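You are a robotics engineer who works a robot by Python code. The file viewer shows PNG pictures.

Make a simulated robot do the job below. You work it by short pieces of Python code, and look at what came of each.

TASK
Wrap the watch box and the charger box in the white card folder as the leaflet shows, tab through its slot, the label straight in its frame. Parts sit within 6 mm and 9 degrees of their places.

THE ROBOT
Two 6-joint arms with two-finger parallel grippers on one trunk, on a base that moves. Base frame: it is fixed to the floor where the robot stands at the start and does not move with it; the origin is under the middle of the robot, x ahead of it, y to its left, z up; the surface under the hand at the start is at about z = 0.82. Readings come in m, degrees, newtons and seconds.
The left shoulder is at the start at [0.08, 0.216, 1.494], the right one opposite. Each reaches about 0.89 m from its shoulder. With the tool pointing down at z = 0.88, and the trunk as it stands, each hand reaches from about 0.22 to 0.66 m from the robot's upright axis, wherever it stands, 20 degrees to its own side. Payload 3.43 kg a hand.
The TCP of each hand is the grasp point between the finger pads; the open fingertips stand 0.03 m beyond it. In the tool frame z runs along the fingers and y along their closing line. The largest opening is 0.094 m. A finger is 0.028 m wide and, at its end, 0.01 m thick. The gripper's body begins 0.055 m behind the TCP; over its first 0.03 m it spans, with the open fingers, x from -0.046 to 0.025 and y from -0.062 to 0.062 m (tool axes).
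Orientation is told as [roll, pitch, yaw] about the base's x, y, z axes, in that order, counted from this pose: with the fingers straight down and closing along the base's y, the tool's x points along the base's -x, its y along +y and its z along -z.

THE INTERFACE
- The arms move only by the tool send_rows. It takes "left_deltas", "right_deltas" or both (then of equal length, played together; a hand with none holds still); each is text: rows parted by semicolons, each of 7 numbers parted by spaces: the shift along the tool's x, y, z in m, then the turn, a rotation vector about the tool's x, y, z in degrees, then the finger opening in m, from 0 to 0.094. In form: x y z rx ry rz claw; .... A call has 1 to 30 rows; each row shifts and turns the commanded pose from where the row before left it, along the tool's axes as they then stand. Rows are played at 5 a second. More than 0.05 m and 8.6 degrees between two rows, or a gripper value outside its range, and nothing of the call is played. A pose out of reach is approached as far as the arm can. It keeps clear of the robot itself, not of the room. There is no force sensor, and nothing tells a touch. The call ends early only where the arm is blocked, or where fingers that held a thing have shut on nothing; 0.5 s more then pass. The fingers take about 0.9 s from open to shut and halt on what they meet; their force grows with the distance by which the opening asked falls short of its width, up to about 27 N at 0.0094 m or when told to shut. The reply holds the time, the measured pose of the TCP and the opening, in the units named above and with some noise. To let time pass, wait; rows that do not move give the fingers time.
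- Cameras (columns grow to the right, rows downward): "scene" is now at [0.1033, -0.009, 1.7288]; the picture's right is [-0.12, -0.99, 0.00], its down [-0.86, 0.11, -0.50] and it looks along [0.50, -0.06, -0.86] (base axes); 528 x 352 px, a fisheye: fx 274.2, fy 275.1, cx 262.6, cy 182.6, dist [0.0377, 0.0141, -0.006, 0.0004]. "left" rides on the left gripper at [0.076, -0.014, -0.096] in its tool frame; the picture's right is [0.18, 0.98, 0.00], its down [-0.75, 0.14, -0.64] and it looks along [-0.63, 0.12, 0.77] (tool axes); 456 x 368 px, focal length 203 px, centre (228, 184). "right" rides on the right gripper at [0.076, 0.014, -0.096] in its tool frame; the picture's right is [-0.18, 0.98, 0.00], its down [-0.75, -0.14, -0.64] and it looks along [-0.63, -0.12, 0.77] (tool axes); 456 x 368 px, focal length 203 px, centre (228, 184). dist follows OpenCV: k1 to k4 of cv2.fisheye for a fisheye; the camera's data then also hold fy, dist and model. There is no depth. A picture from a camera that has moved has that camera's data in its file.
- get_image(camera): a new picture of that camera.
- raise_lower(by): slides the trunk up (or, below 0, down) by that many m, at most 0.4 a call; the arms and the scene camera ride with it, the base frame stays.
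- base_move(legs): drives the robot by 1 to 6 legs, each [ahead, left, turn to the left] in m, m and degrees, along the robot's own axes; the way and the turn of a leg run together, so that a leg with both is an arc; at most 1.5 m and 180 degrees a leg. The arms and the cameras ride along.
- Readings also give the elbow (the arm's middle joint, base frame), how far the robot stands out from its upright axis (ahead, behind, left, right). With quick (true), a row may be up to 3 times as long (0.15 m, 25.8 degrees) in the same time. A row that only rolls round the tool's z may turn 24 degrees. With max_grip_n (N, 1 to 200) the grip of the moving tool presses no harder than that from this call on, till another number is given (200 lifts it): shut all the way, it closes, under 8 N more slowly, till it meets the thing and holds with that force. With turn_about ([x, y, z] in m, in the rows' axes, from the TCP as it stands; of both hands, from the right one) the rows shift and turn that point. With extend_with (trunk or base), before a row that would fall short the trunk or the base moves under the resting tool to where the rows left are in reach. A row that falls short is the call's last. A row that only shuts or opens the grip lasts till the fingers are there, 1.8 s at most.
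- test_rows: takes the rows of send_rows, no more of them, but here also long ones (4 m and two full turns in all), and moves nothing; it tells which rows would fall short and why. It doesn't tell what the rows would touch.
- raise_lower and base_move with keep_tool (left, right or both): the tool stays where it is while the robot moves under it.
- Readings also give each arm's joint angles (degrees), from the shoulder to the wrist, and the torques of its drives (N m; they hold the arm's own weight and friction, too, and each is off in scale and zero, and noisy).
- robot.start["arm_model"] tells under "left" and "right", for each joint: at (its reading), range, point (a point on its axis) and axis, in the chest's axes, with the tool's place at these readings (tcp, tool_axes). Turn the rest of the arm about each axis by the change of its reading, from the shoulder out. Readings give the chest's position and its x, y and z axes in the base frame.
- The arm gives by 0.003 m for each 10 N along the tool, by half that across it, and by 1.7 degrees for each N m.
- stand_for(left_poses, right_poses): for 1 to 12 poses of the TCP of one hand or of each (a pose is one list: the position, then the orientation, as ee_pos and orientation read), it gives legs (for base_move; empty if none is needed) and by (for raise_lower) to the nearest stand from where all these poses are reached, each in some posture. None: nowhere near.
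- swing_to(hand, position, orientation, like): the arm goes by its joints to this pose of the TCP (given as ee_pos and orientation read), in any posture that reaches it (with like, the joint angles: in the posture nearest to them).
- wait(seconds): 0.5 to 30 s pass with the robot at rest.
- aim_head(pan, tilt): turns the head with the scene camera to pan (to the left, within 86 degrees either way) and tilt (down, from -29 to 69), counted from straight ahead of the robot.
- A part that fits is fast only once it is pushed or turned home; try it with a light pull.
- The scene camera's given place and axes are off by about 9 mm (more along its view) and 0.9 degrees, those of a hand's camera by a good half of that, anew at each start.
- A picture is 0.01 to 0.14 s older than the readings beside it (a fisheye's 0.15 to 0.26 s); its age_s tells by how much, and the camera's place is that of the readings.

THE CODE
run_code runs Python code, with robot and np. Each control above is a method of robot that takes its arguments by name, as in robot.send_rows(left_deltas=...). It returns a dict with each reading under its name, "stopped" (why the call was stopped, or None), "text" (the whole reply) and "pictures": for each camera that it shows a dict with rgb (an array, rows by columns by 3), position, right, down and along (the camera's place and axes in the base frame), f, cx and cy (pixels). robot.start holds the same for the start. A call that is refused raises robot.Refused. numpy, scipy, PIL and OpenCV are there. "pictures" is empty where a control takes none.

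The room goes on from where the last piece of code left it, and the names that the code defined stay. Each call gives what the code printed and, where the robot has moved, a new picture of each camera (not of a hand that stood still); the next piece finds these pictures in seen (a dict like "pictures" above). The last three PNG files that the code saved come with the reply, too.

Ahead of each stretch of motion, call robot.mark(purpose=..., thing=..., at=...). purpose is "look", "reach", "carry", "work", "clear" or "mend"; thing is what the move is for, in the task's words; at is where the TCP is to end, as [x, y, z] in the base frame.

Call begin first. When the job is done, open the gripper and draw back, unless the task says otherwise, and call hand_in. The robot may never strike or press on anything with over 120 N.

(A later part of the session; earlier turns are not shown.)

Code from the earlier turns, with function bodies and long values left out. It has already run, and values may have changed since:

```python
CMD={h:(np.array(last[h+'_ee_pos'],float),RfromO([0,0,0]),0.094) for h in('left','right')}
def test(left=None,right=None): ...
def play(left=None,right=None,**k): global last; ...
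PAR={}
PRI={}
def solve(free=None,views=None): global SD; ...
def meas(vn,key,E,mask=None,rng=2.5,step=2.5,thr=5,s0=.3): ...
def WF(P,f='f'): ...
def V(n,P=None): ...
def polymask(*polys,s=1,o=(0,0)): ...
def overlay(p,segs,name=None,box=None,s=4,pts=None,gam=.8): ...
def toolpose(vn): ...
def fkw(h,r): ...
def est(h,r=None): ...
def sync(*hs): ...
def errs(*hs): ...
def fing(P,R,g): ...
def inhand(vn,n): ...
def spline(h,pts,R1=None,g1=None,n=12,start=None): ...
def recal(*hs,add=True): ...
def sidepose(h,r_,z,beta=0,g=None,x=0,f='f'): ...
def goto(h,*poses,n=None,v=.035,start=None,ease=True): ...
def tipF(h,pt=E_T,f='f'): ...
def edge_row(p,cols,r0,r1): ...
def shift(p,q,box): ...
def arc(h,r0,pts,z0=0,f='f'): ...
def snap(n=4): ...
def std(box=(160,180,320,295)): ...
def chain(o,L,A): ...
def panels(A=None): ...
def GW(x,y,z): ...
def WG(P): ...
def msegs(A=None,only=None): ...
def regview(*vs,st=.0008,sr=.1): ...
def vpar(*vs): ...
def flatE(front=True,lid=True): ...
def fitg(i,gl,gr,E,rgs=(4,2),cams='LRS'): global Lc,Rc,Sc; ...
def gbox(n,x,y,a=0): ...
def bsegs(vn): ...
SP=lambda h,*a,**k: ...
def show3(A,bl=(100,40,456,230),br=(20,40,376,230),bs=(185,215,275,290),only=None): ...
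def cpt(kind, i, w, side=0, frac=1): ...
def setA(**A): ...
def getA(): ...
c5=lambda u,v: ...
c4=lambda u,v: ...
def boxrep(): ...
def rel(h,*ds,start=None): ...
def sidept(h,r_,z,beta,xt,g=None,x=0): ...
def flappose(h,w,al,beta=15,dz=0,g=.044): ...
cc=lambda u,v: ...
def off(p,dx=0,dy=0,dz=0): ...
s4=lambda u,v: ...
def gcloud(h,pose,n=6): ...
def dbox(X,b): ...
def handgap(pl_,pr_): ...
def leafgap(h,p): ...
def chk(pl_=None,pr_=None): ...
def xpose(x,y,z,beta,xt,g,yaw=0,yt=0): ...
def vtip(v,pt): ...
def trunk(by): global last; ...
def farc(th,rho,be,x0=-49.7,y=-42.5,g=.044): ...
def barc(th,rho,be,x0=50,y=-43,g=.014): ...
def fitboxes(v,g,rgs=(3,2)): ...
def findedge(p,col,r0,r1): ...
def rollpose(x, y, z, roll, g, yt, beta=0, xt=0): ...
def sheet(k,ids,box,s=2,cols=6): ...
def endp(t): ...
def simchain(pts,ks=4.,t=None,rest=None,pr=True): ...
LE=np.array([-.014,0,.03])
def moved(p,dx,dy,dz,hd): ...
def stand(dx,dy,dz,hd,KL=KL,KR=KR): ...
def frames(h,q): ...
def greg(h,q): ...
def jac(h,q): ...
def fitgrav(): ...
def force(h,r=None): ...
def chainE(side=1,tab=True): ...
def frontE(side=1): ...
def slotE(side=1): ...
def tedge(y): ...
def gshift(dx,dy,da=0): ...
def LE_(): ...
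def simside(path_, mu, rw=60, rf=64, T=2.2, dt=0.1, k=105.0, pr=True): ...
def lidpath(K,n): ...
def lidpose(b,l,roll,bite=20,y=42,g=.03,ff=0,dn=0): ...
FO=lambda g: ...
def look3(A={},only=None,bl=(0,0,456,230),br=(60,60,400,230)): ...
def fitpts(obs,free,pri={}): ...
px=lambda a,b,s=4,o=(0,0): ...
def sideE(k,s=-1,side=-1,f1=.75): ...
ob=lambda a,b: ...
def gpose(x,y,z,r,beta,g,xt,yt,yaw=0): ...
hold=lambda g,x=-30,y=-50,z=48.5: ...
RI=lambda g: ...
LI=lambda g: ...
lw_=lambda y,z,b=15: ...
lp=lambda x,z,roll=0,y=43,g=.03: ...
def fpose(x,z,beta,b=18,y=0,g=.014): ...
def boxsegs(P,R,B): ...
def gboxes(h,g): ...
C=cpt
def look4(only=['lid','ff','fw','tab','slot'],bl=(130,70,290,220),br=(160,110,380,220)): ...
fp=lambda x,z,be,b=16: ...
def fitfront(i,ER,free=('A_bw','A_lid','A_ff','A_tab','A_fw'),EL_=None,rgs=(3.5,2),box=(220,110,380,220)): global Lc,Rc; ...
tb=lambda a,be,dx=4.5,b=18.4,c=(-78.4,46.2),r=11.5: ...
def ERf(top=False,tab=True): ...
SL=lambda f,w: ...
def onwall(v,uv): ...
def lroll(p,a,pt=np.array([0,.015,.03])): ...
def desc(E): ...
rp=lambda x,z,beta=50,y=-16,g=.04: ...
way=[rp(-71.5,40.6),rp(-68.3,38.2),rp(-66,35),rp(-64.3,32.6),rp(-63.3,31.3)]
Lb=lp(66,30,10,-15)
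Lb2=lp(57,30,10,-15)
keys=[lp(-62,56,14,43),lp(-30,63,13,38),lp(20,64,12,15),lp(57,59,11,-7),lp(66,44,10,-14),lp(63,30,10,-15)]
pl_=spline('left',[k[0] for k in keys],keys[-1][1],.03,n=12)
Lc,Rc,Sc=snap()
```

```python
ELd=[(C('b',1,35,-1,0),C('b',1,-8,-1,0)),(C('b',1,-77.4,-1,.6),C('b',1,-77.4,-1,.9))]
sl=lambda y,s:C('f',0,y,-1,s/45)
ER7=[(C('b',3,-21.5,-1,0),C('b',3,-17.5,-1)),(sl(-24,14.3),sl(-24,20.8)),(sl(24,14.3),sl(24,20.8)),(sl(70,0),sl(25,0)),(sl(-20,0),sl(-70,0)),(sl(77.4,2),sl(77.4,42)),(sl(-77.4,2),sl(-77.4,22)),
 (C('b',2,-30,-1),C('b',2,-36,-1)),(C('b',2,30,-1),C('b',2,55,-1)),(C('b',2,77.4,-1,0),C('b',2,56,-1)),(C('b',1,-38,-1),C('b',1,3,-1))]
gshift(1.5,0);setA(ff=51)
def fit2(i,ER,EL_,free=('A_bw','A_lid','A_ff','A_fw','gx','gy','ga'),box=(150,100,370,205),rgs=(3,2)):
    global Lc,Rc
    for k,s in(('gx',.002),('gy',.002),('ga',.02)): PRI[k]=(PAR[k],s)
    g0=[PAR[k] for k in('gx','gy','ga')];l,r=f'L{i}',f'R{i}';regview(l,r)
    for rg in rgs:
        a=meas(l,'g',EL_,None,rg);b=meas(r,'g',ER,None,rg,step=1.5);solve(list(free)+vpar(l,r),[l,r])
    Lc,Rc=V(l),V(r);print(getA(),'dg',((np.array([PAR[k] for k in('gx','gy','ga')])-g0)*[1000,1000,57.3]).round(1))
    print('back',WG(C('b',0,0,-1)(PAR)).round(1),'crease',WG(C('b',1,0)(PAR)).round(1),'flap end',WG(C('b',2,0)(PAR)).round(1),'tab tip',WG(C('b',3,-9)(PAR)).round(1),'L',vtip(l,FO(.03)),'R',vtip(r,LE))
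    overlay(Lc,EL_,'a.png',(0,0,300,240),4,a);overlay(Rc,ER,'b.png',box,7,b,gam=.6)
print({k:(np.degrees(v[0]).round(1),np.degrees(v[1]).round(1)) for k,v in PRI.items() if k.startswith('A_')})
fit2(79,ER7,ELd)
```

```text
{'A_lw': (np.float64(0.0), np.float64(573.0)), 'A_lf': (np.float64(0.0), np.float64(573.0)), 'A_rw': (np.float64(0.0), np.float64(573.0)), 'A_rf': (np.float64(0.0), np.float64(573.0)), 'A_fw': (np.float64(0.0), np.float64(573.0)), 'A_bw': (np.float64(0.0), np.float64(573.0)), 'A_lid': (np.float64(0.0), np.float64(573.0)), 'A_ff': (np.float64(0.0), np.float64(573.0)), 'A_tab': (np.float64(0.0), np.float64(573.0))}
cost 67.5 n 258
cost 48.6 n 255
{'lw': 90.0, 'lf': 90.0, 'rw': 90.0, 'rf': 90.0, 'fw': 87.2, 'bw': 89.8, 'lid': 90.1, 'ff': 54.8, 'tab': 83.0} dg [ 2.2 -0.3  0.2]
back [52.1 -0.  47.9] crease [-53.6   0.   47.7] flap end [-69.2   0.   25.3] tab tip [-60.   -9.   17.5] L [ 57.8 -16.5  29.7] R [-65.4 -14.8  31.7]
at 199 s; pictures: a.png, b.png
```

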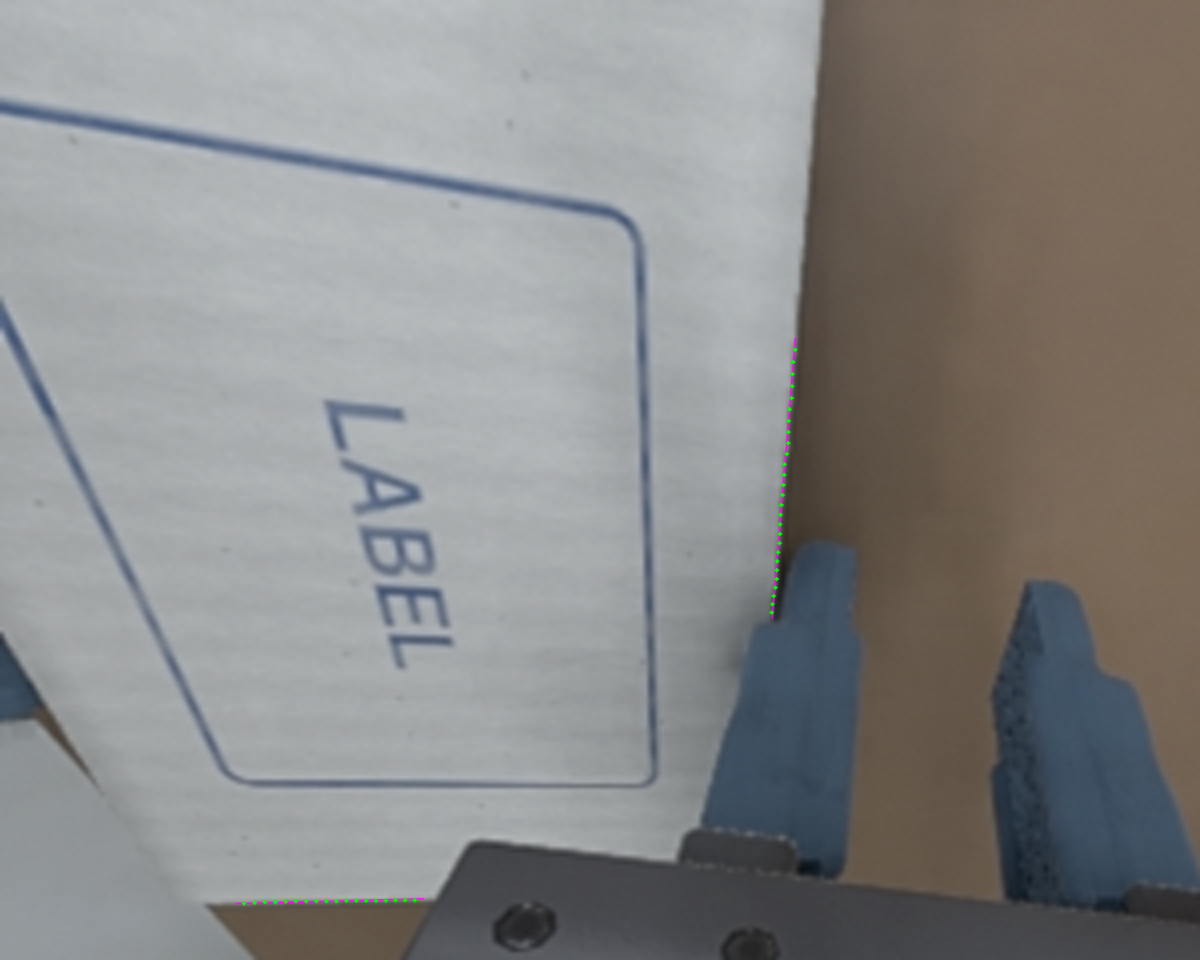

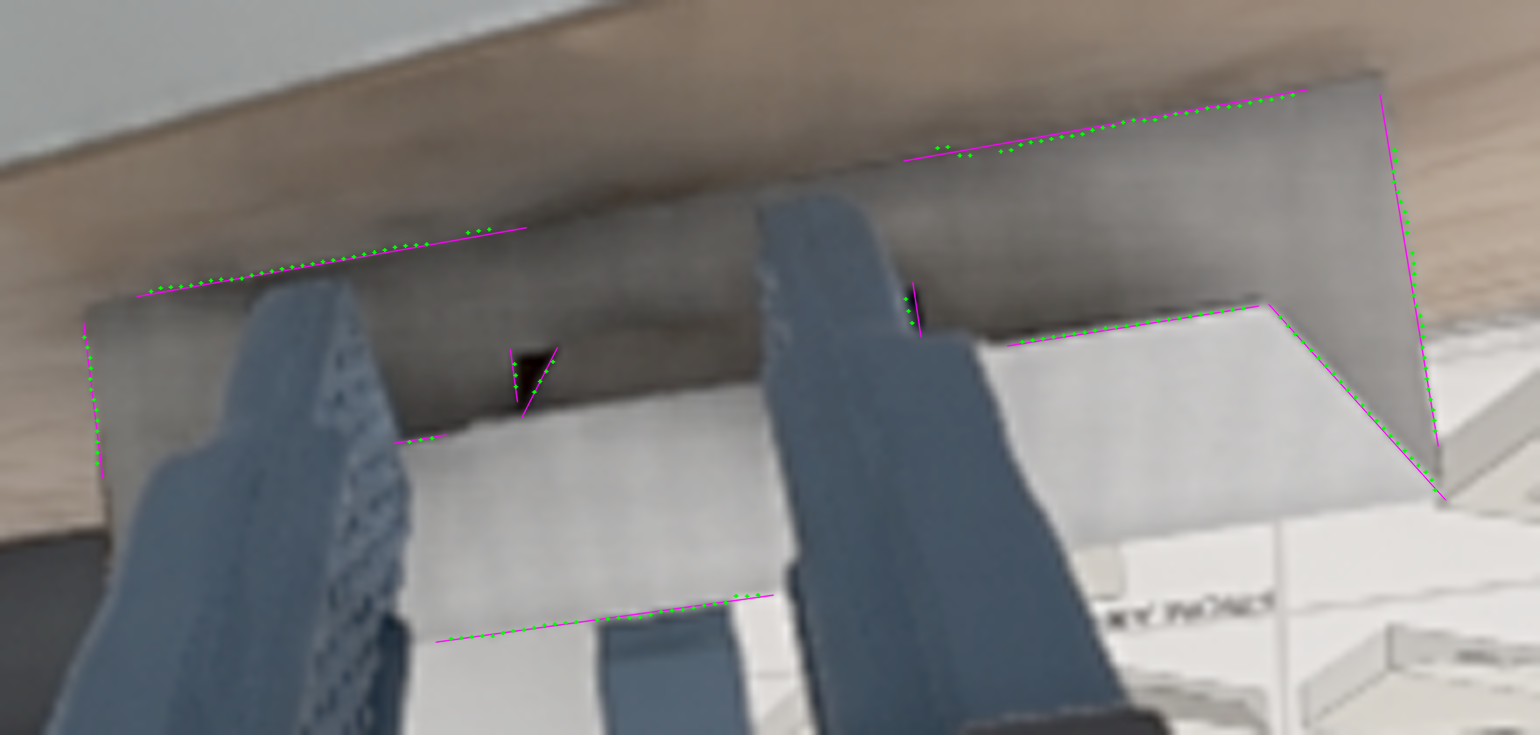

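```python
pl_=rel('left',(-2,0,0),(-1.3,0,0),(-.5,0,0))
pr_=rel('right',(0,0,0),(.8,0,.3),(1.7,0,.3),(1.3,0,0))
robot.mark(purpose='work',thing='tab through its slot',at=pr_[-1][0].tolist())
r=play(pl_,pr_);print(force('left'),force('right'))
Lc,Rc,Sc=snap();print(tipF('left',FO(.03),'g'),tipF('right',LE,'g'))
setA(ff=66,lid=89);look3({},['lid','ff','fw','tab','slot','bw'],bl=(0,0,300,240),br=(140,80,400,220));overlay(Rc,[],'c.png',(190,115,310,200),10,gam=.6);
```

```text
left [0.5444 0.0949 0.8832] [ 10.   -0.1 -80.9] gap 0.0298 | err mm [ 1.3 -2.6 -1.1] deg [-0.1  -0.02 -0.22]
   q [-24.3  28.2   0.   59.8  -5.6 -79.8 -55.7] tq [-0.18 15.91  0.26  6.72  0.16  0.   -0.11]
right [0.3745 0.0688 0.8591] [  0.3 -49.9   9. ] gap 0.04 | err mm [-0.9 -0.2 -1.8] deg [ 0.17  0.13 -0.09]
   q [-42.7 -14.9   0.   96.3 -37.6 -43.   52.3] tq [ 1.36  6.84 -0.46  7.87 -0.66  1.22 -0.08]
t 199.9 stopped None chest [-0.0445  0.0899  1.4347]
[-1.8 -0.5 -0.2] [ 2.6  4.5 -1.5]
views 80
(array([ 56.2, -17.2,  29.3]), array([ 55.5, -14.6,  30. ])) (array([-64.4, -14.9,  30.2]), array([-63.2, -15.1,  31.9]))
at 200 s; pictures: scene, a.png, b.png, c.png
```

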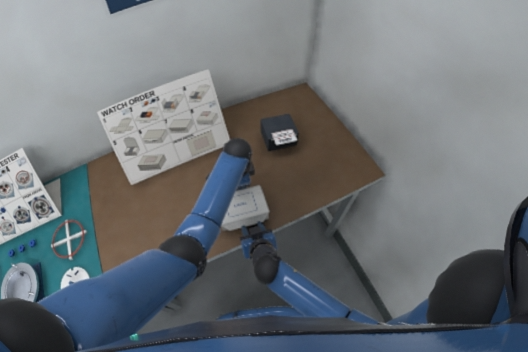

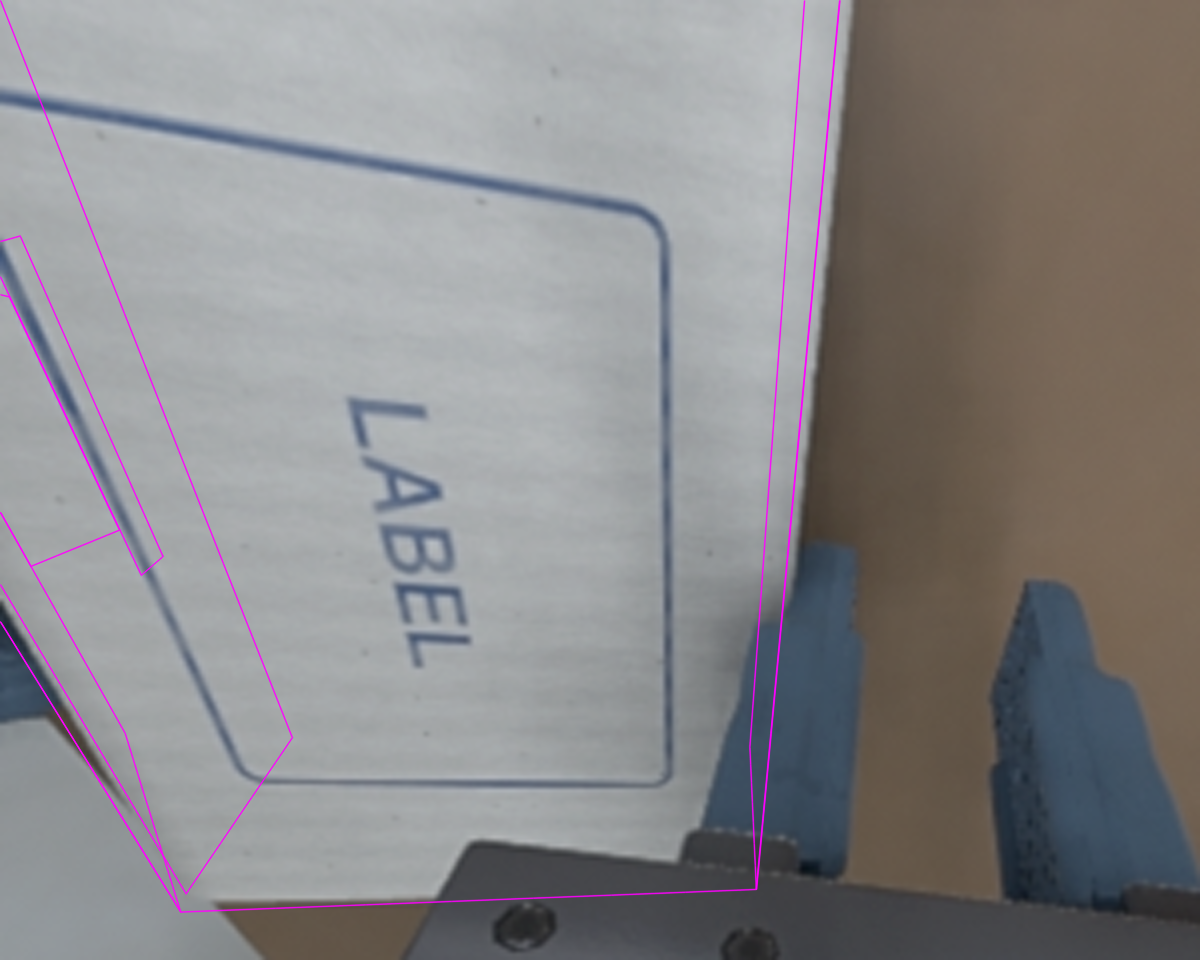

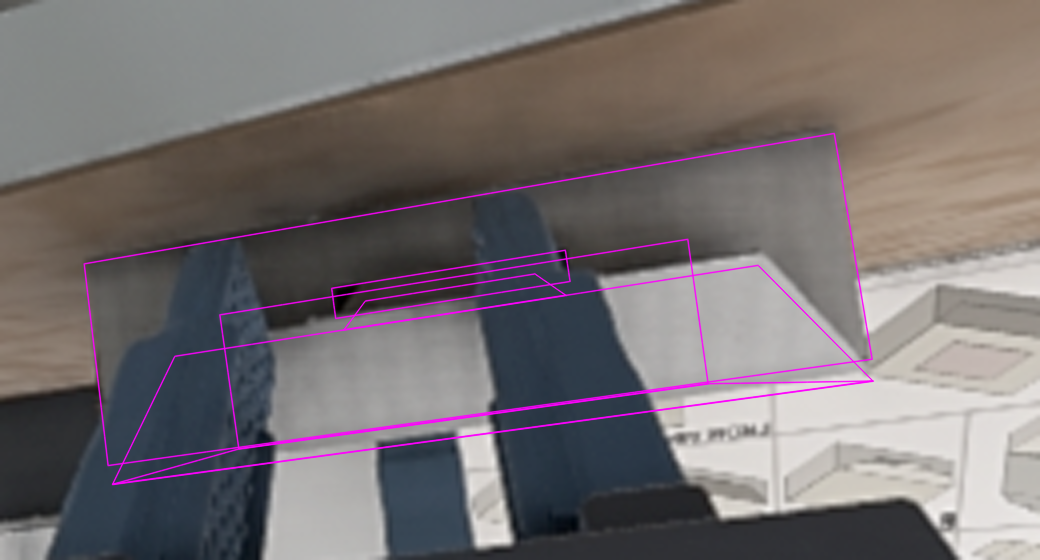

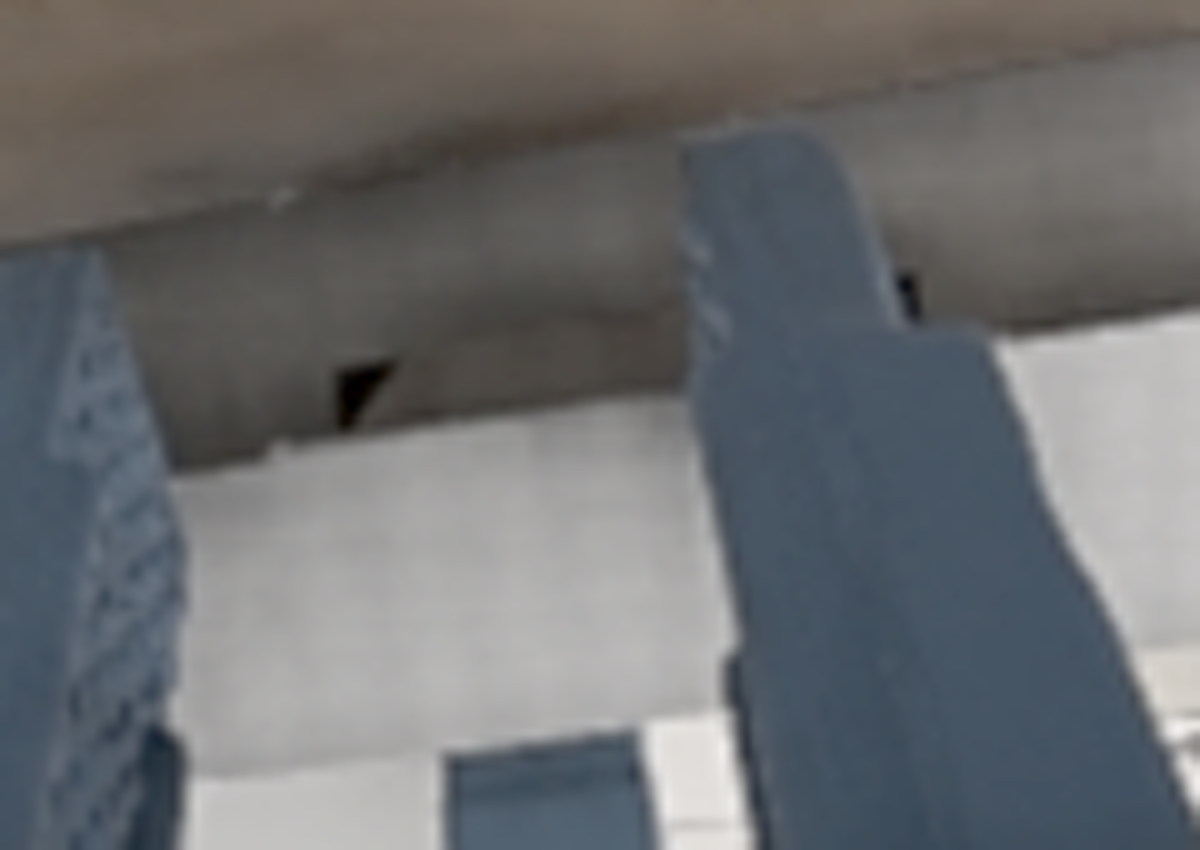

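```python
setA(ff=58,lid=90.2);fit2(80,ER7,ELd)
```

```text
cost 52.4 n 256
cost 53.4 n 260
{'lw': 90.0, 'lf': 90.0, 'rw': 90.0, 'rf': 90.0, 'fw': 86.9, 'bw': 90.3, 'lid': 89.6, 'ff': 60.8, 'tab': 83.0} dg [ 0.2 -0.2 -0. ]
back [51.7  0.  47.9] crease [-53.9   0.   47.6] flap end [-67.1  -0.   23.7] tab tip [-57.1  -9.   16.9] L [ 54.8 -16.4  29.7] R [-64.  -14.7  30.5]
at 200 s; pictures: a.png, b.png
```

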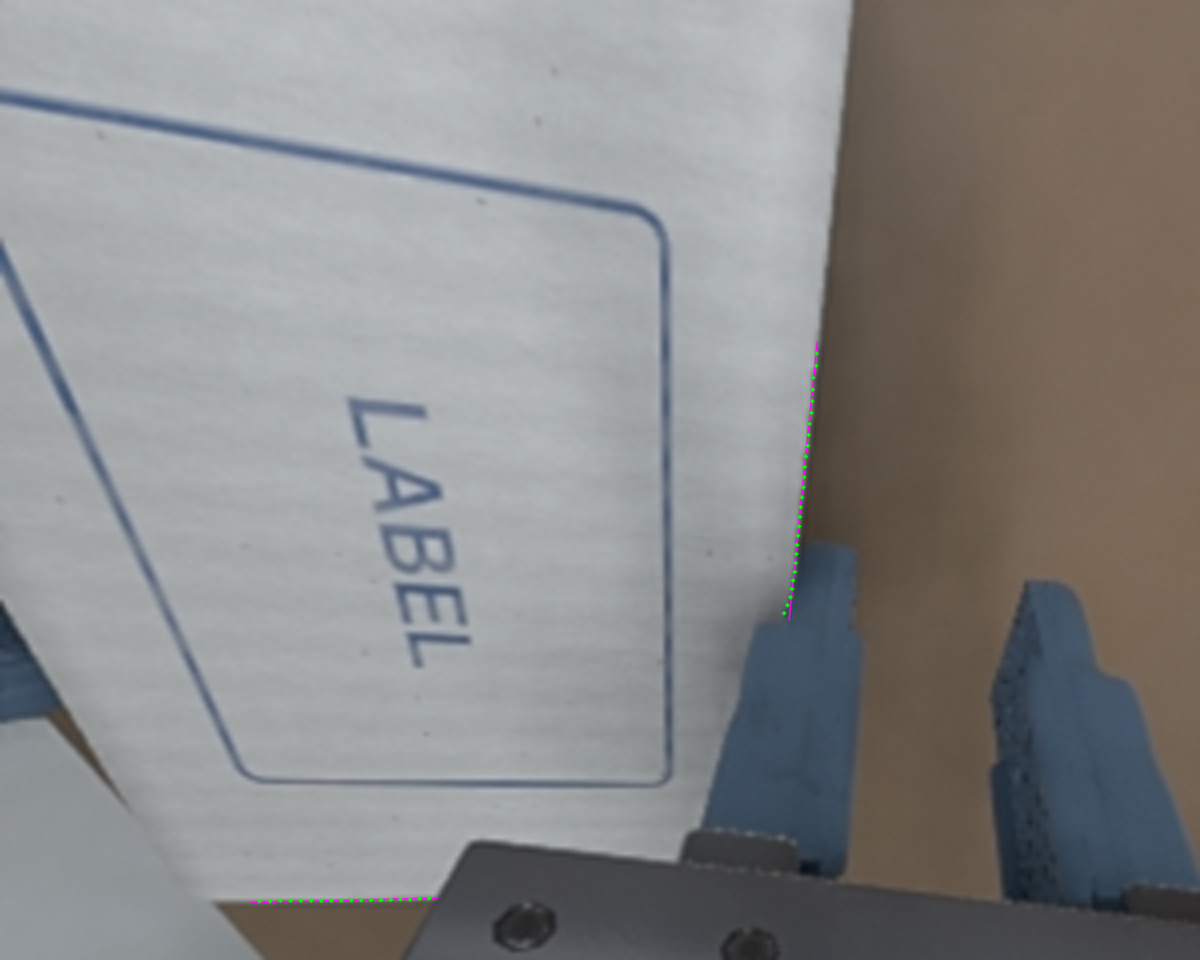

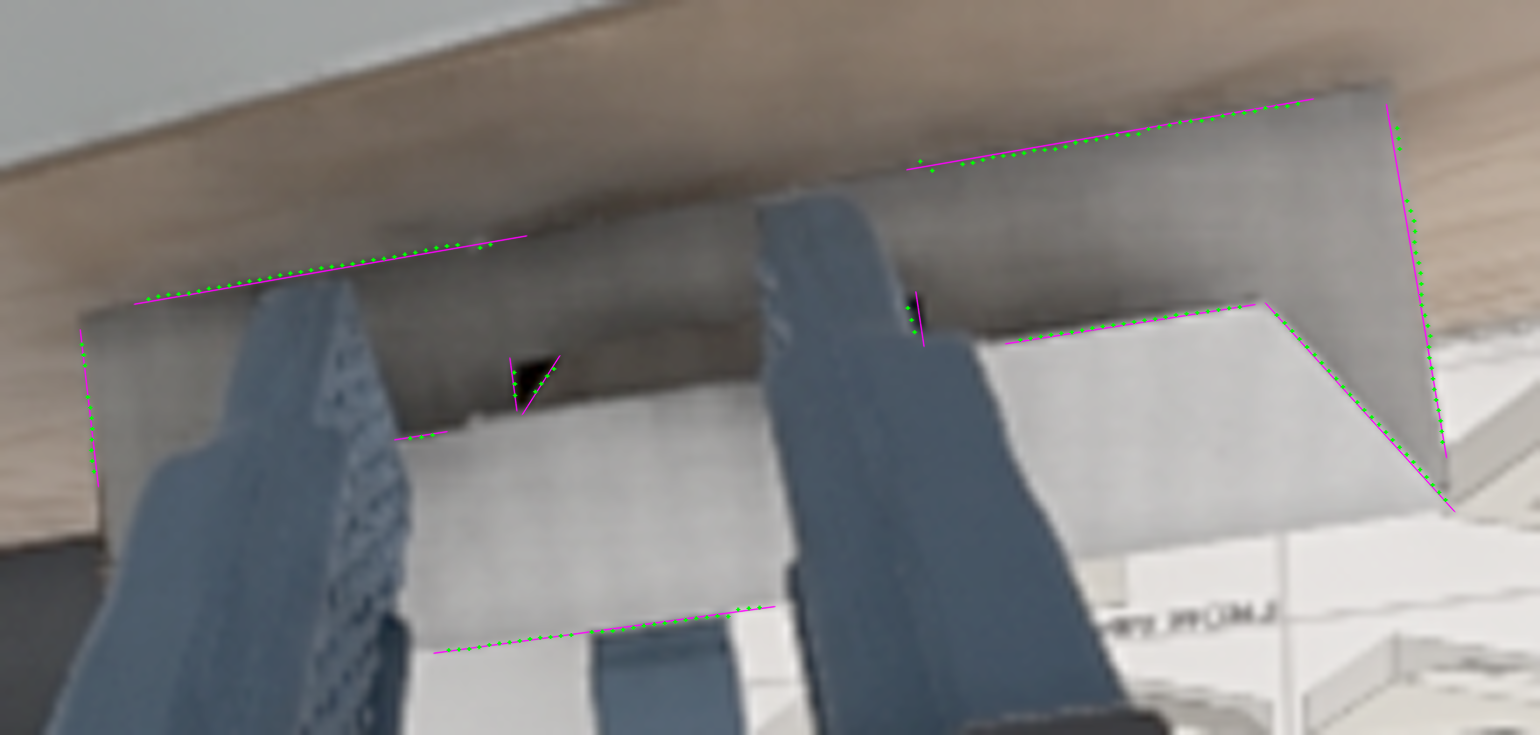

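```python
r=play(rel('left',(-.4,0,0),(-.4,0,0)),rel('right',(.8,0,1.1),(1.1,0,.9),(1,0,.4)));print(force('left'),force('right'))
Lc,Rc,Sc=snap()
setA(ff=68,lid=88.5);fit2(81,ER7,ELd);overlay(Rc,[],'c.png',(190,115,310,200),10,gam=.6);
```

```text
left [0.5441 0.0951 0.8836] [ 10.2  -0.1 -80.7] gap 0.0294 | err mm [ 1.8 -2.3 -0.7] deg [-0.07 -0.21 -0.02]
   q [-24.3  27.9   0.   60.4  -5.7 -79.8 -55.5] tq [-0.87 14.53  0.23  6.19  0.26 -0.71 -0.1 ]
right [0.3771 0.0696 0.8617] [  0.3 -49.8   9.1] gap 0.04 | err mm [-1.1  0.1 -1.6] deg [0.16 0.23 0.01]
   q [-42.  -14.7   0.   96.7 -36.5 -43.1  50.8] tq [ 1.82  8.36 -0.94  8.34 -0.88  1.18 -0.02]
t 200.8 stopped None chest [-0.0442  0.0909  1.435 ]
[-4.9  0.7  0.8] [ 4.4  3.5 -1.1]
views 81
cost 125.9 n 242
cost 32.1 n 249
{'lw': 90.0, 'lf': 90.0, 'rw': 90.0, 'rf': 90.0, 'fw': 85.9, 'bw': 90.4, 'lid': 88.8, 'ff': 66.3, 'tab': 83.0} dg [ 1.1  0.2 -0.1]
back [51.6  0.  47.9] crease [-54.   0.  49.] flap end [-65.   -0.   24.1] tab tip [-54.6  -9.   18.1] L [ 54.  -16.6  29.3] R [-61.5 -15.7  32.7]
at 201 s; pictures: scene, right, a.png, b.png, c.png
```

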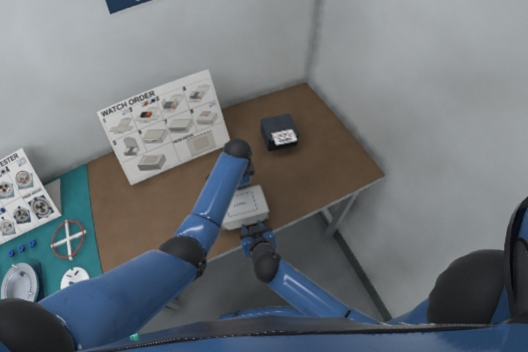

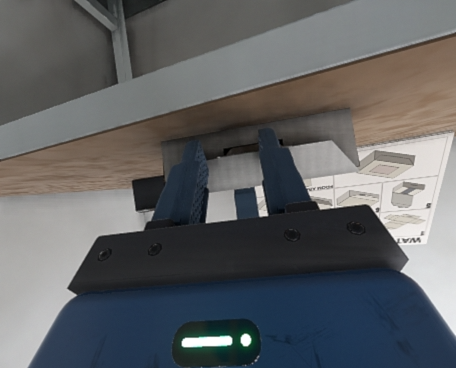

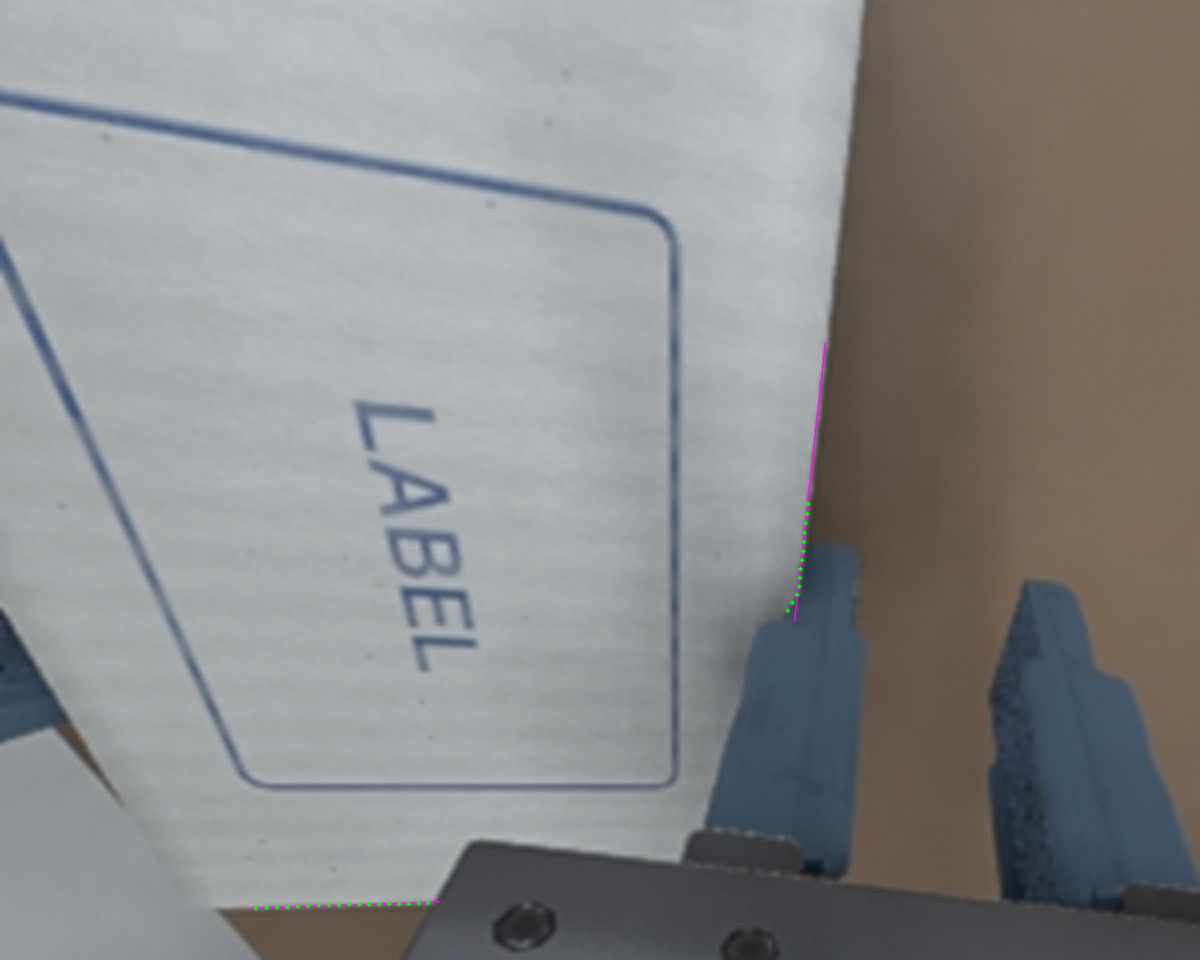

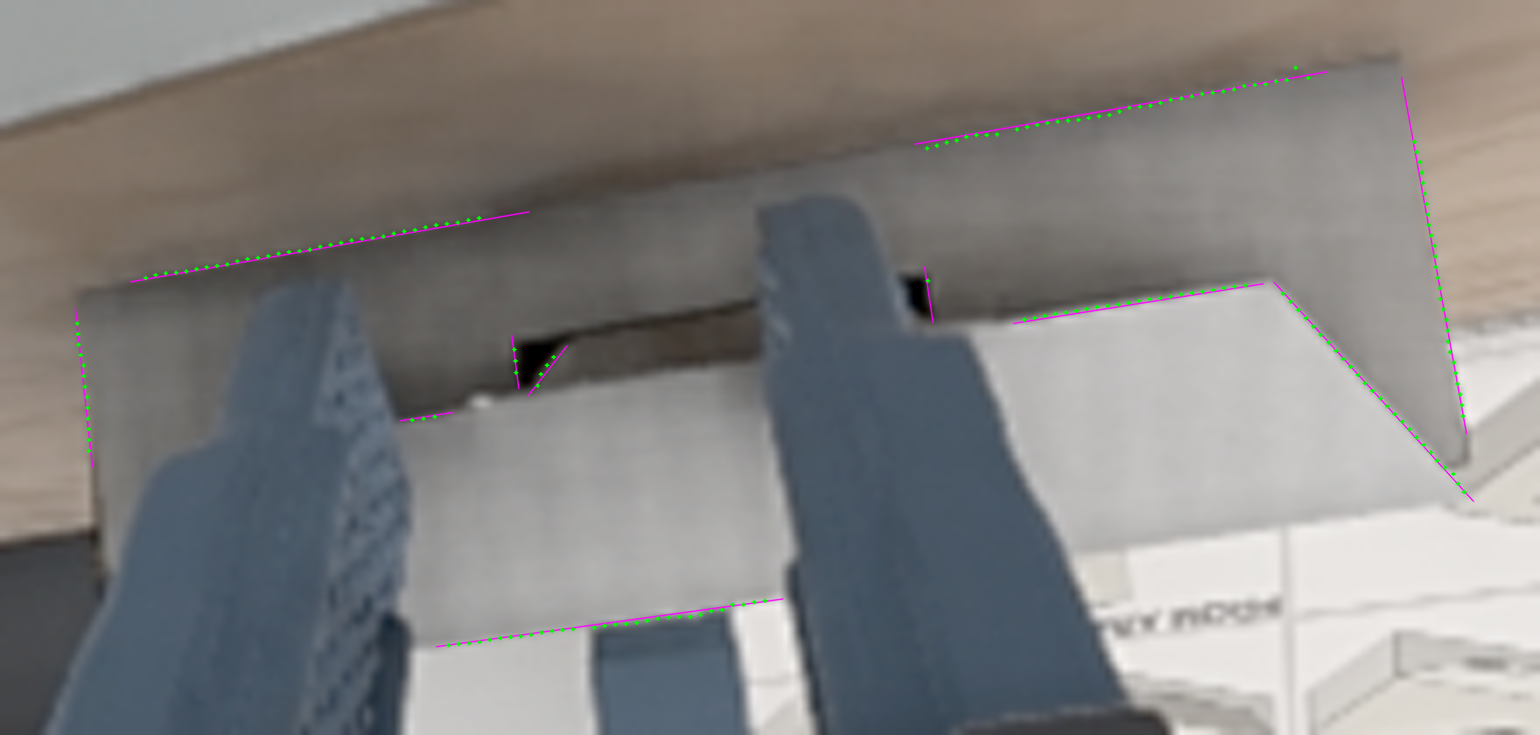

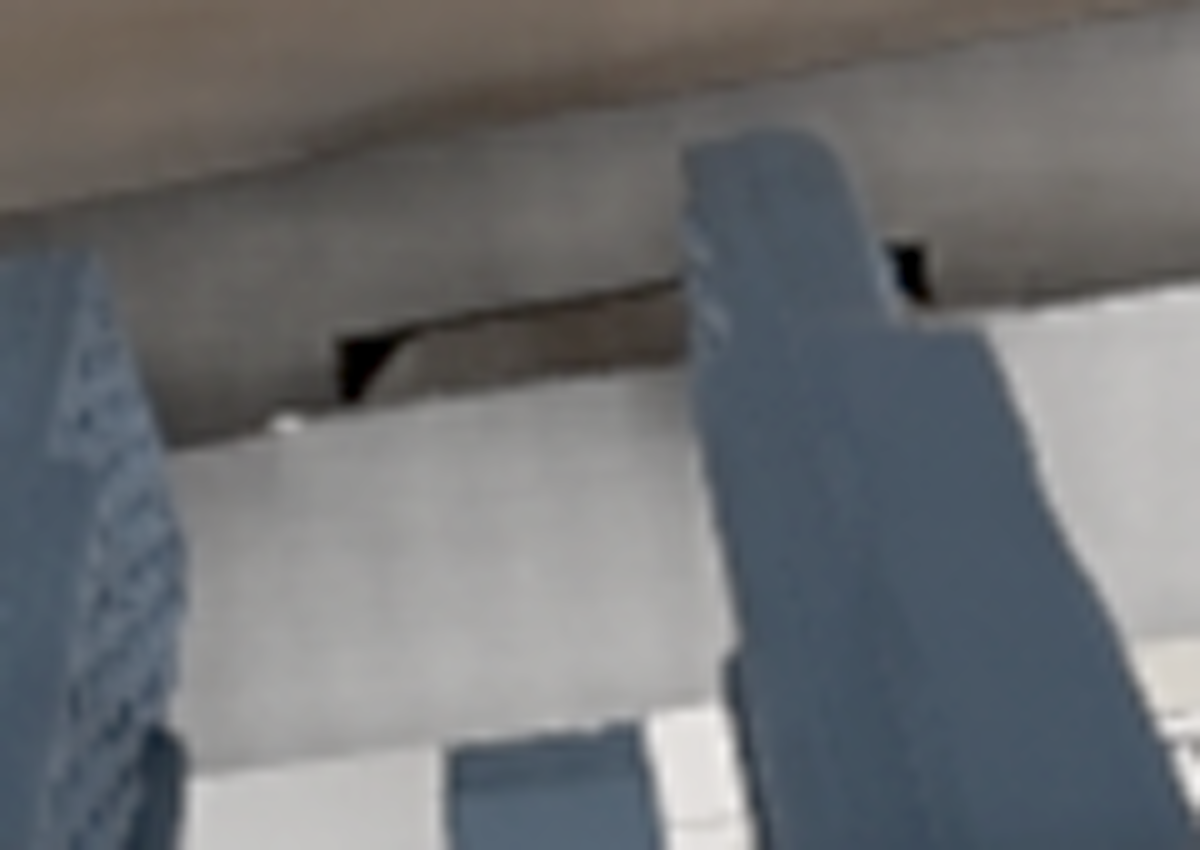

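```python
r=play(rel('left',(-.4,0,0),(-.4,0,0),(-.3,0,0)),rel('right',(1.3,0,0),(1.7,0,-.3),(1.5,0,-.7)));print(force('left'),force('right'))
Lc,Rc,Sc=snap()
setA(ff=77,lid=88.5);fit2(82,ER7[1:],ELd,rgs=(4,2));overlay(Rc,[],'c.png',(190,115,310,200),10,gam=.6);
```

```text
left [0.5432 0.0951 0.8836] [ 10.2  -0.1 -80.7] gap 0.0295 | err mm [ 2.  -2.1 -0.7] deg [-0.07 -0.21 -0.02]
   q [-24.3  27.8   0.   60.6  -5.7 -79.9 -55.5] tq [-0.65 14.94  0.31  6.68  0.22 -0.56 -0.14]
right [0.3824 0.0698 0.8612] [  0.3 -49.8   9. ] gap 0.04 | err mm [-0.3 -0.5 -1.1] deg [ 0.16  0.23 -0.09]
   q [-41.5 -14.    0.   95.9 -36.4 -42.7  50.5] tq [ 1.77  7.62 -0.61  7.46 -0.77  1.13 -0.09]
t 201.8 stopped None chest [-0.0441  0.0907  1.435 ]
[-4.3  0.6  1.5] [ 5.3  3.8 -3.1]
views 82
cost 37.4 n 274
cost 33.1 n 275
{'lw': 90.0, 'lf': 90.0, 'rw': 90.0, 'rf': 90.0, 'fw': 83.9, 'bw': 91.8, 'lid': 87.0, 'ff': 83.7, 'tab': 83.0} dg [ 0.8 -0.7 -0.4]
back [50.5 -0.  47.9] crease [-55.2  -0.   49.6] flap end [-58.3  -0.   22.6] tab tip [-46.6  -9.   19.9] L [ 53.  -15.6  29.6] R [-57.4 -15.9  31.5]
at 202 s; pictures: scene, right, a.png, b.png, c.png
```

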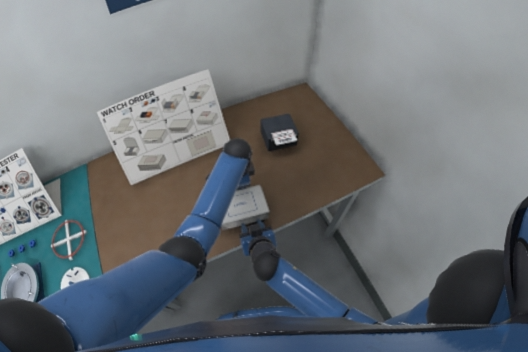

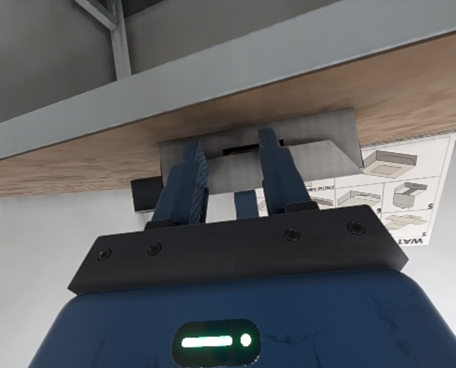

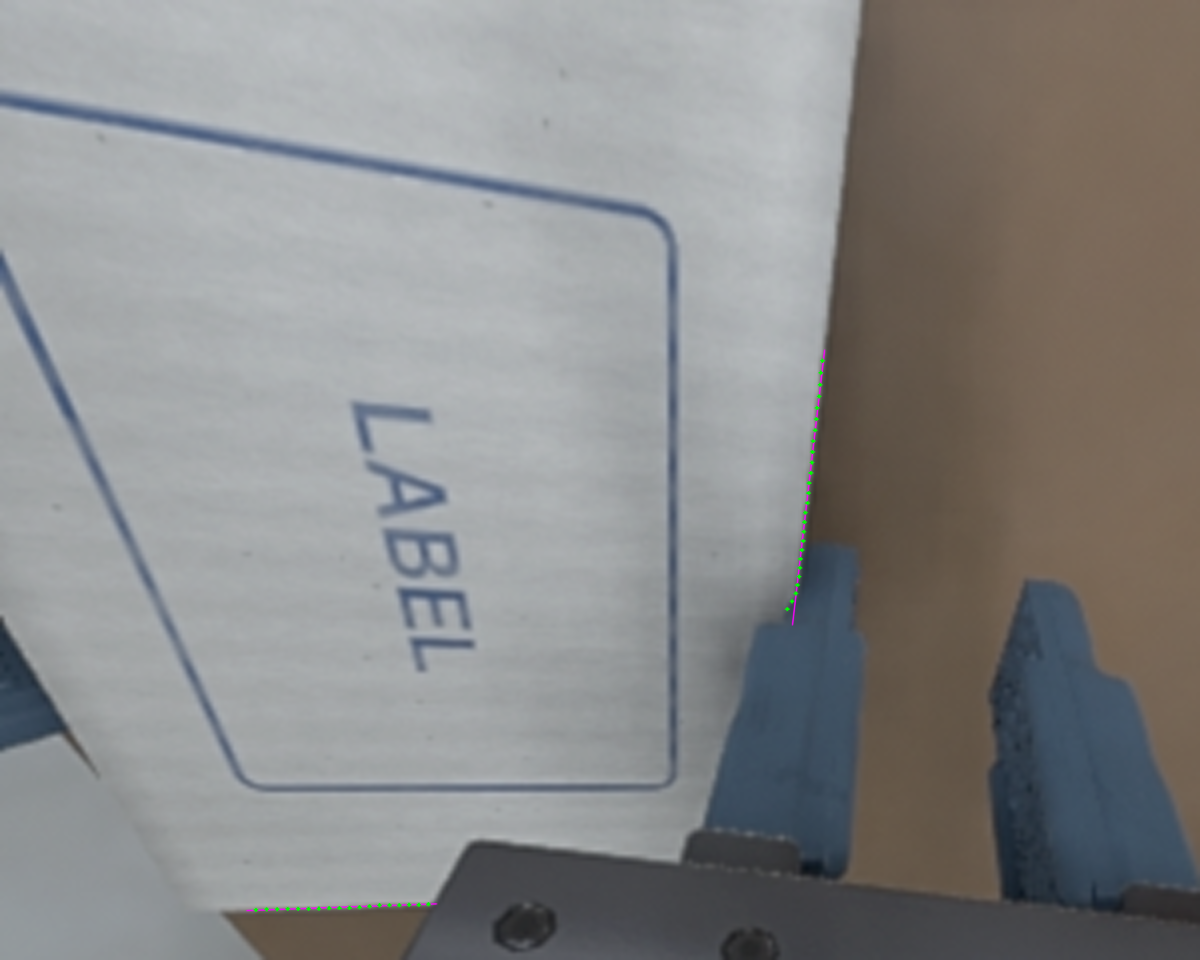

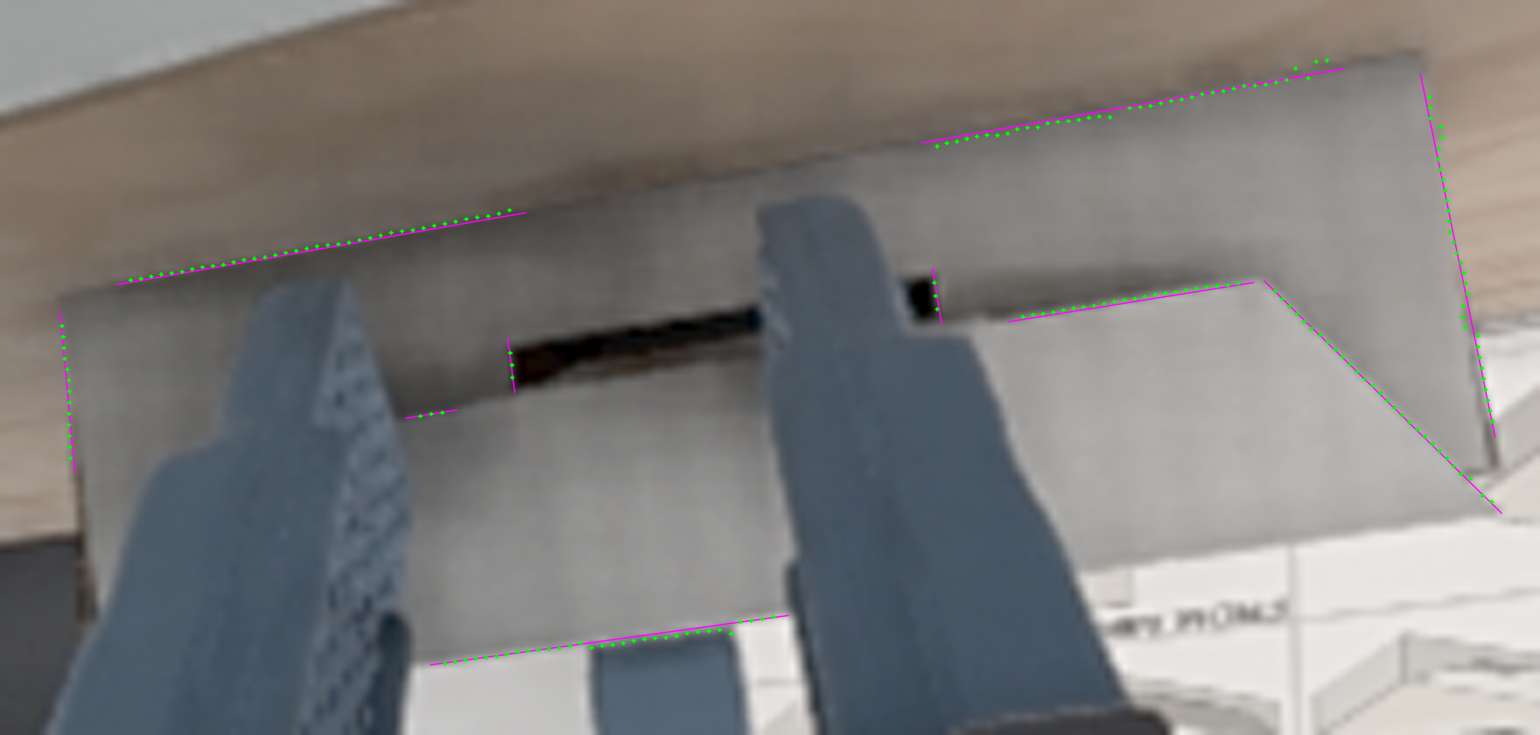

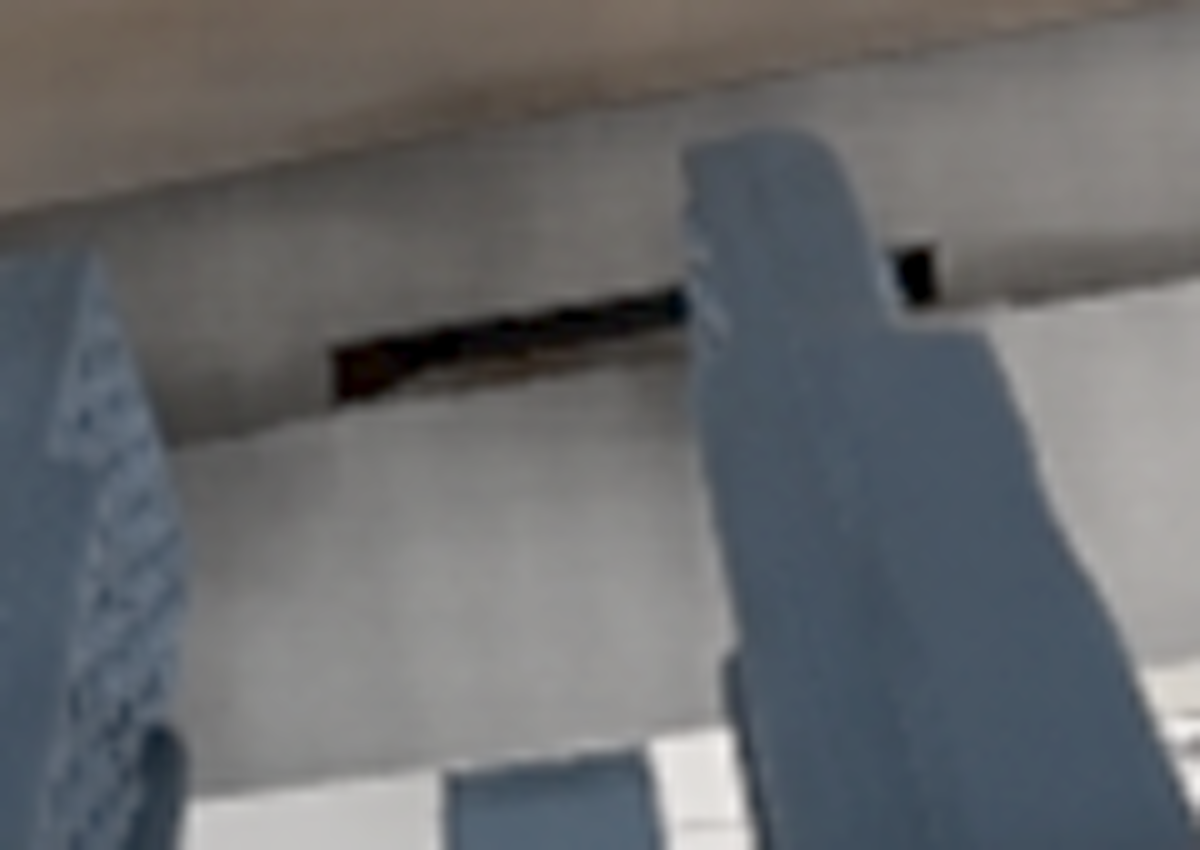

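```python
pr_=rel('right',(.6,0,-1.2),(1.2,0,-1.2),(1.8,0,-.8),(1.8,0,-.5),(1.2,0,-.3))
robot.mark(purpose='work',thing='tab through its slot',at=pr_[-1][0].tolist())
r=play(None,pr_);print(force('left'),force('right'))
Lc,Rc,Sc=snap()
setA(ff=92,lid=88.2);gshift(1.5,0);fit2(83,ER7[1:],ELd,rgs=(4,2));overlay(Rc,[],'c.png',(190,115,310,200),10,gam=.6);
```

```text
right [0.386  0.0717 0.857 ] [  0.3 -49.9   9. ] gap 0.04 | err mm [-3.2  0.4 -1.3] deg [ 0.17  0.13 -0.09]
   q [-41.1 -13.2   0.   94.6 -36.4 -42.2  50.5] tq [ 1.31 10.25 -1.11  8.29 -0.89  1.32 -0.11]
t 203.1 stopped None chest [-0.0447  0.0907  1.435 ]
[-6.3  0.2  1. ] [ 6.4  4.2 -2.1]
views 83
cost 44.9 n 239
cost 38.9 n 259
{'lw': 90.0, 'lf': 90.0, 'rw': 90.0, 'rf': 90.0, 'fw': 81.9, 'bw': 92.5, 'lid': 87.6, 'ff': 88.8, 'tab': 83.0} dg [ 0.5  1.6 -0.3]
back [49.9  0.  47.9] crease [-55.8  -0.   47.2] flap end [-55.8  -0.   20. ] tab tip [-43.8  -9.   18.7] L [ 52.1 -15.9  29.3] R [-55.3 -15.9  28.8]
at 203 s; pictures: scene, right, a.png, b.png, c.png
```

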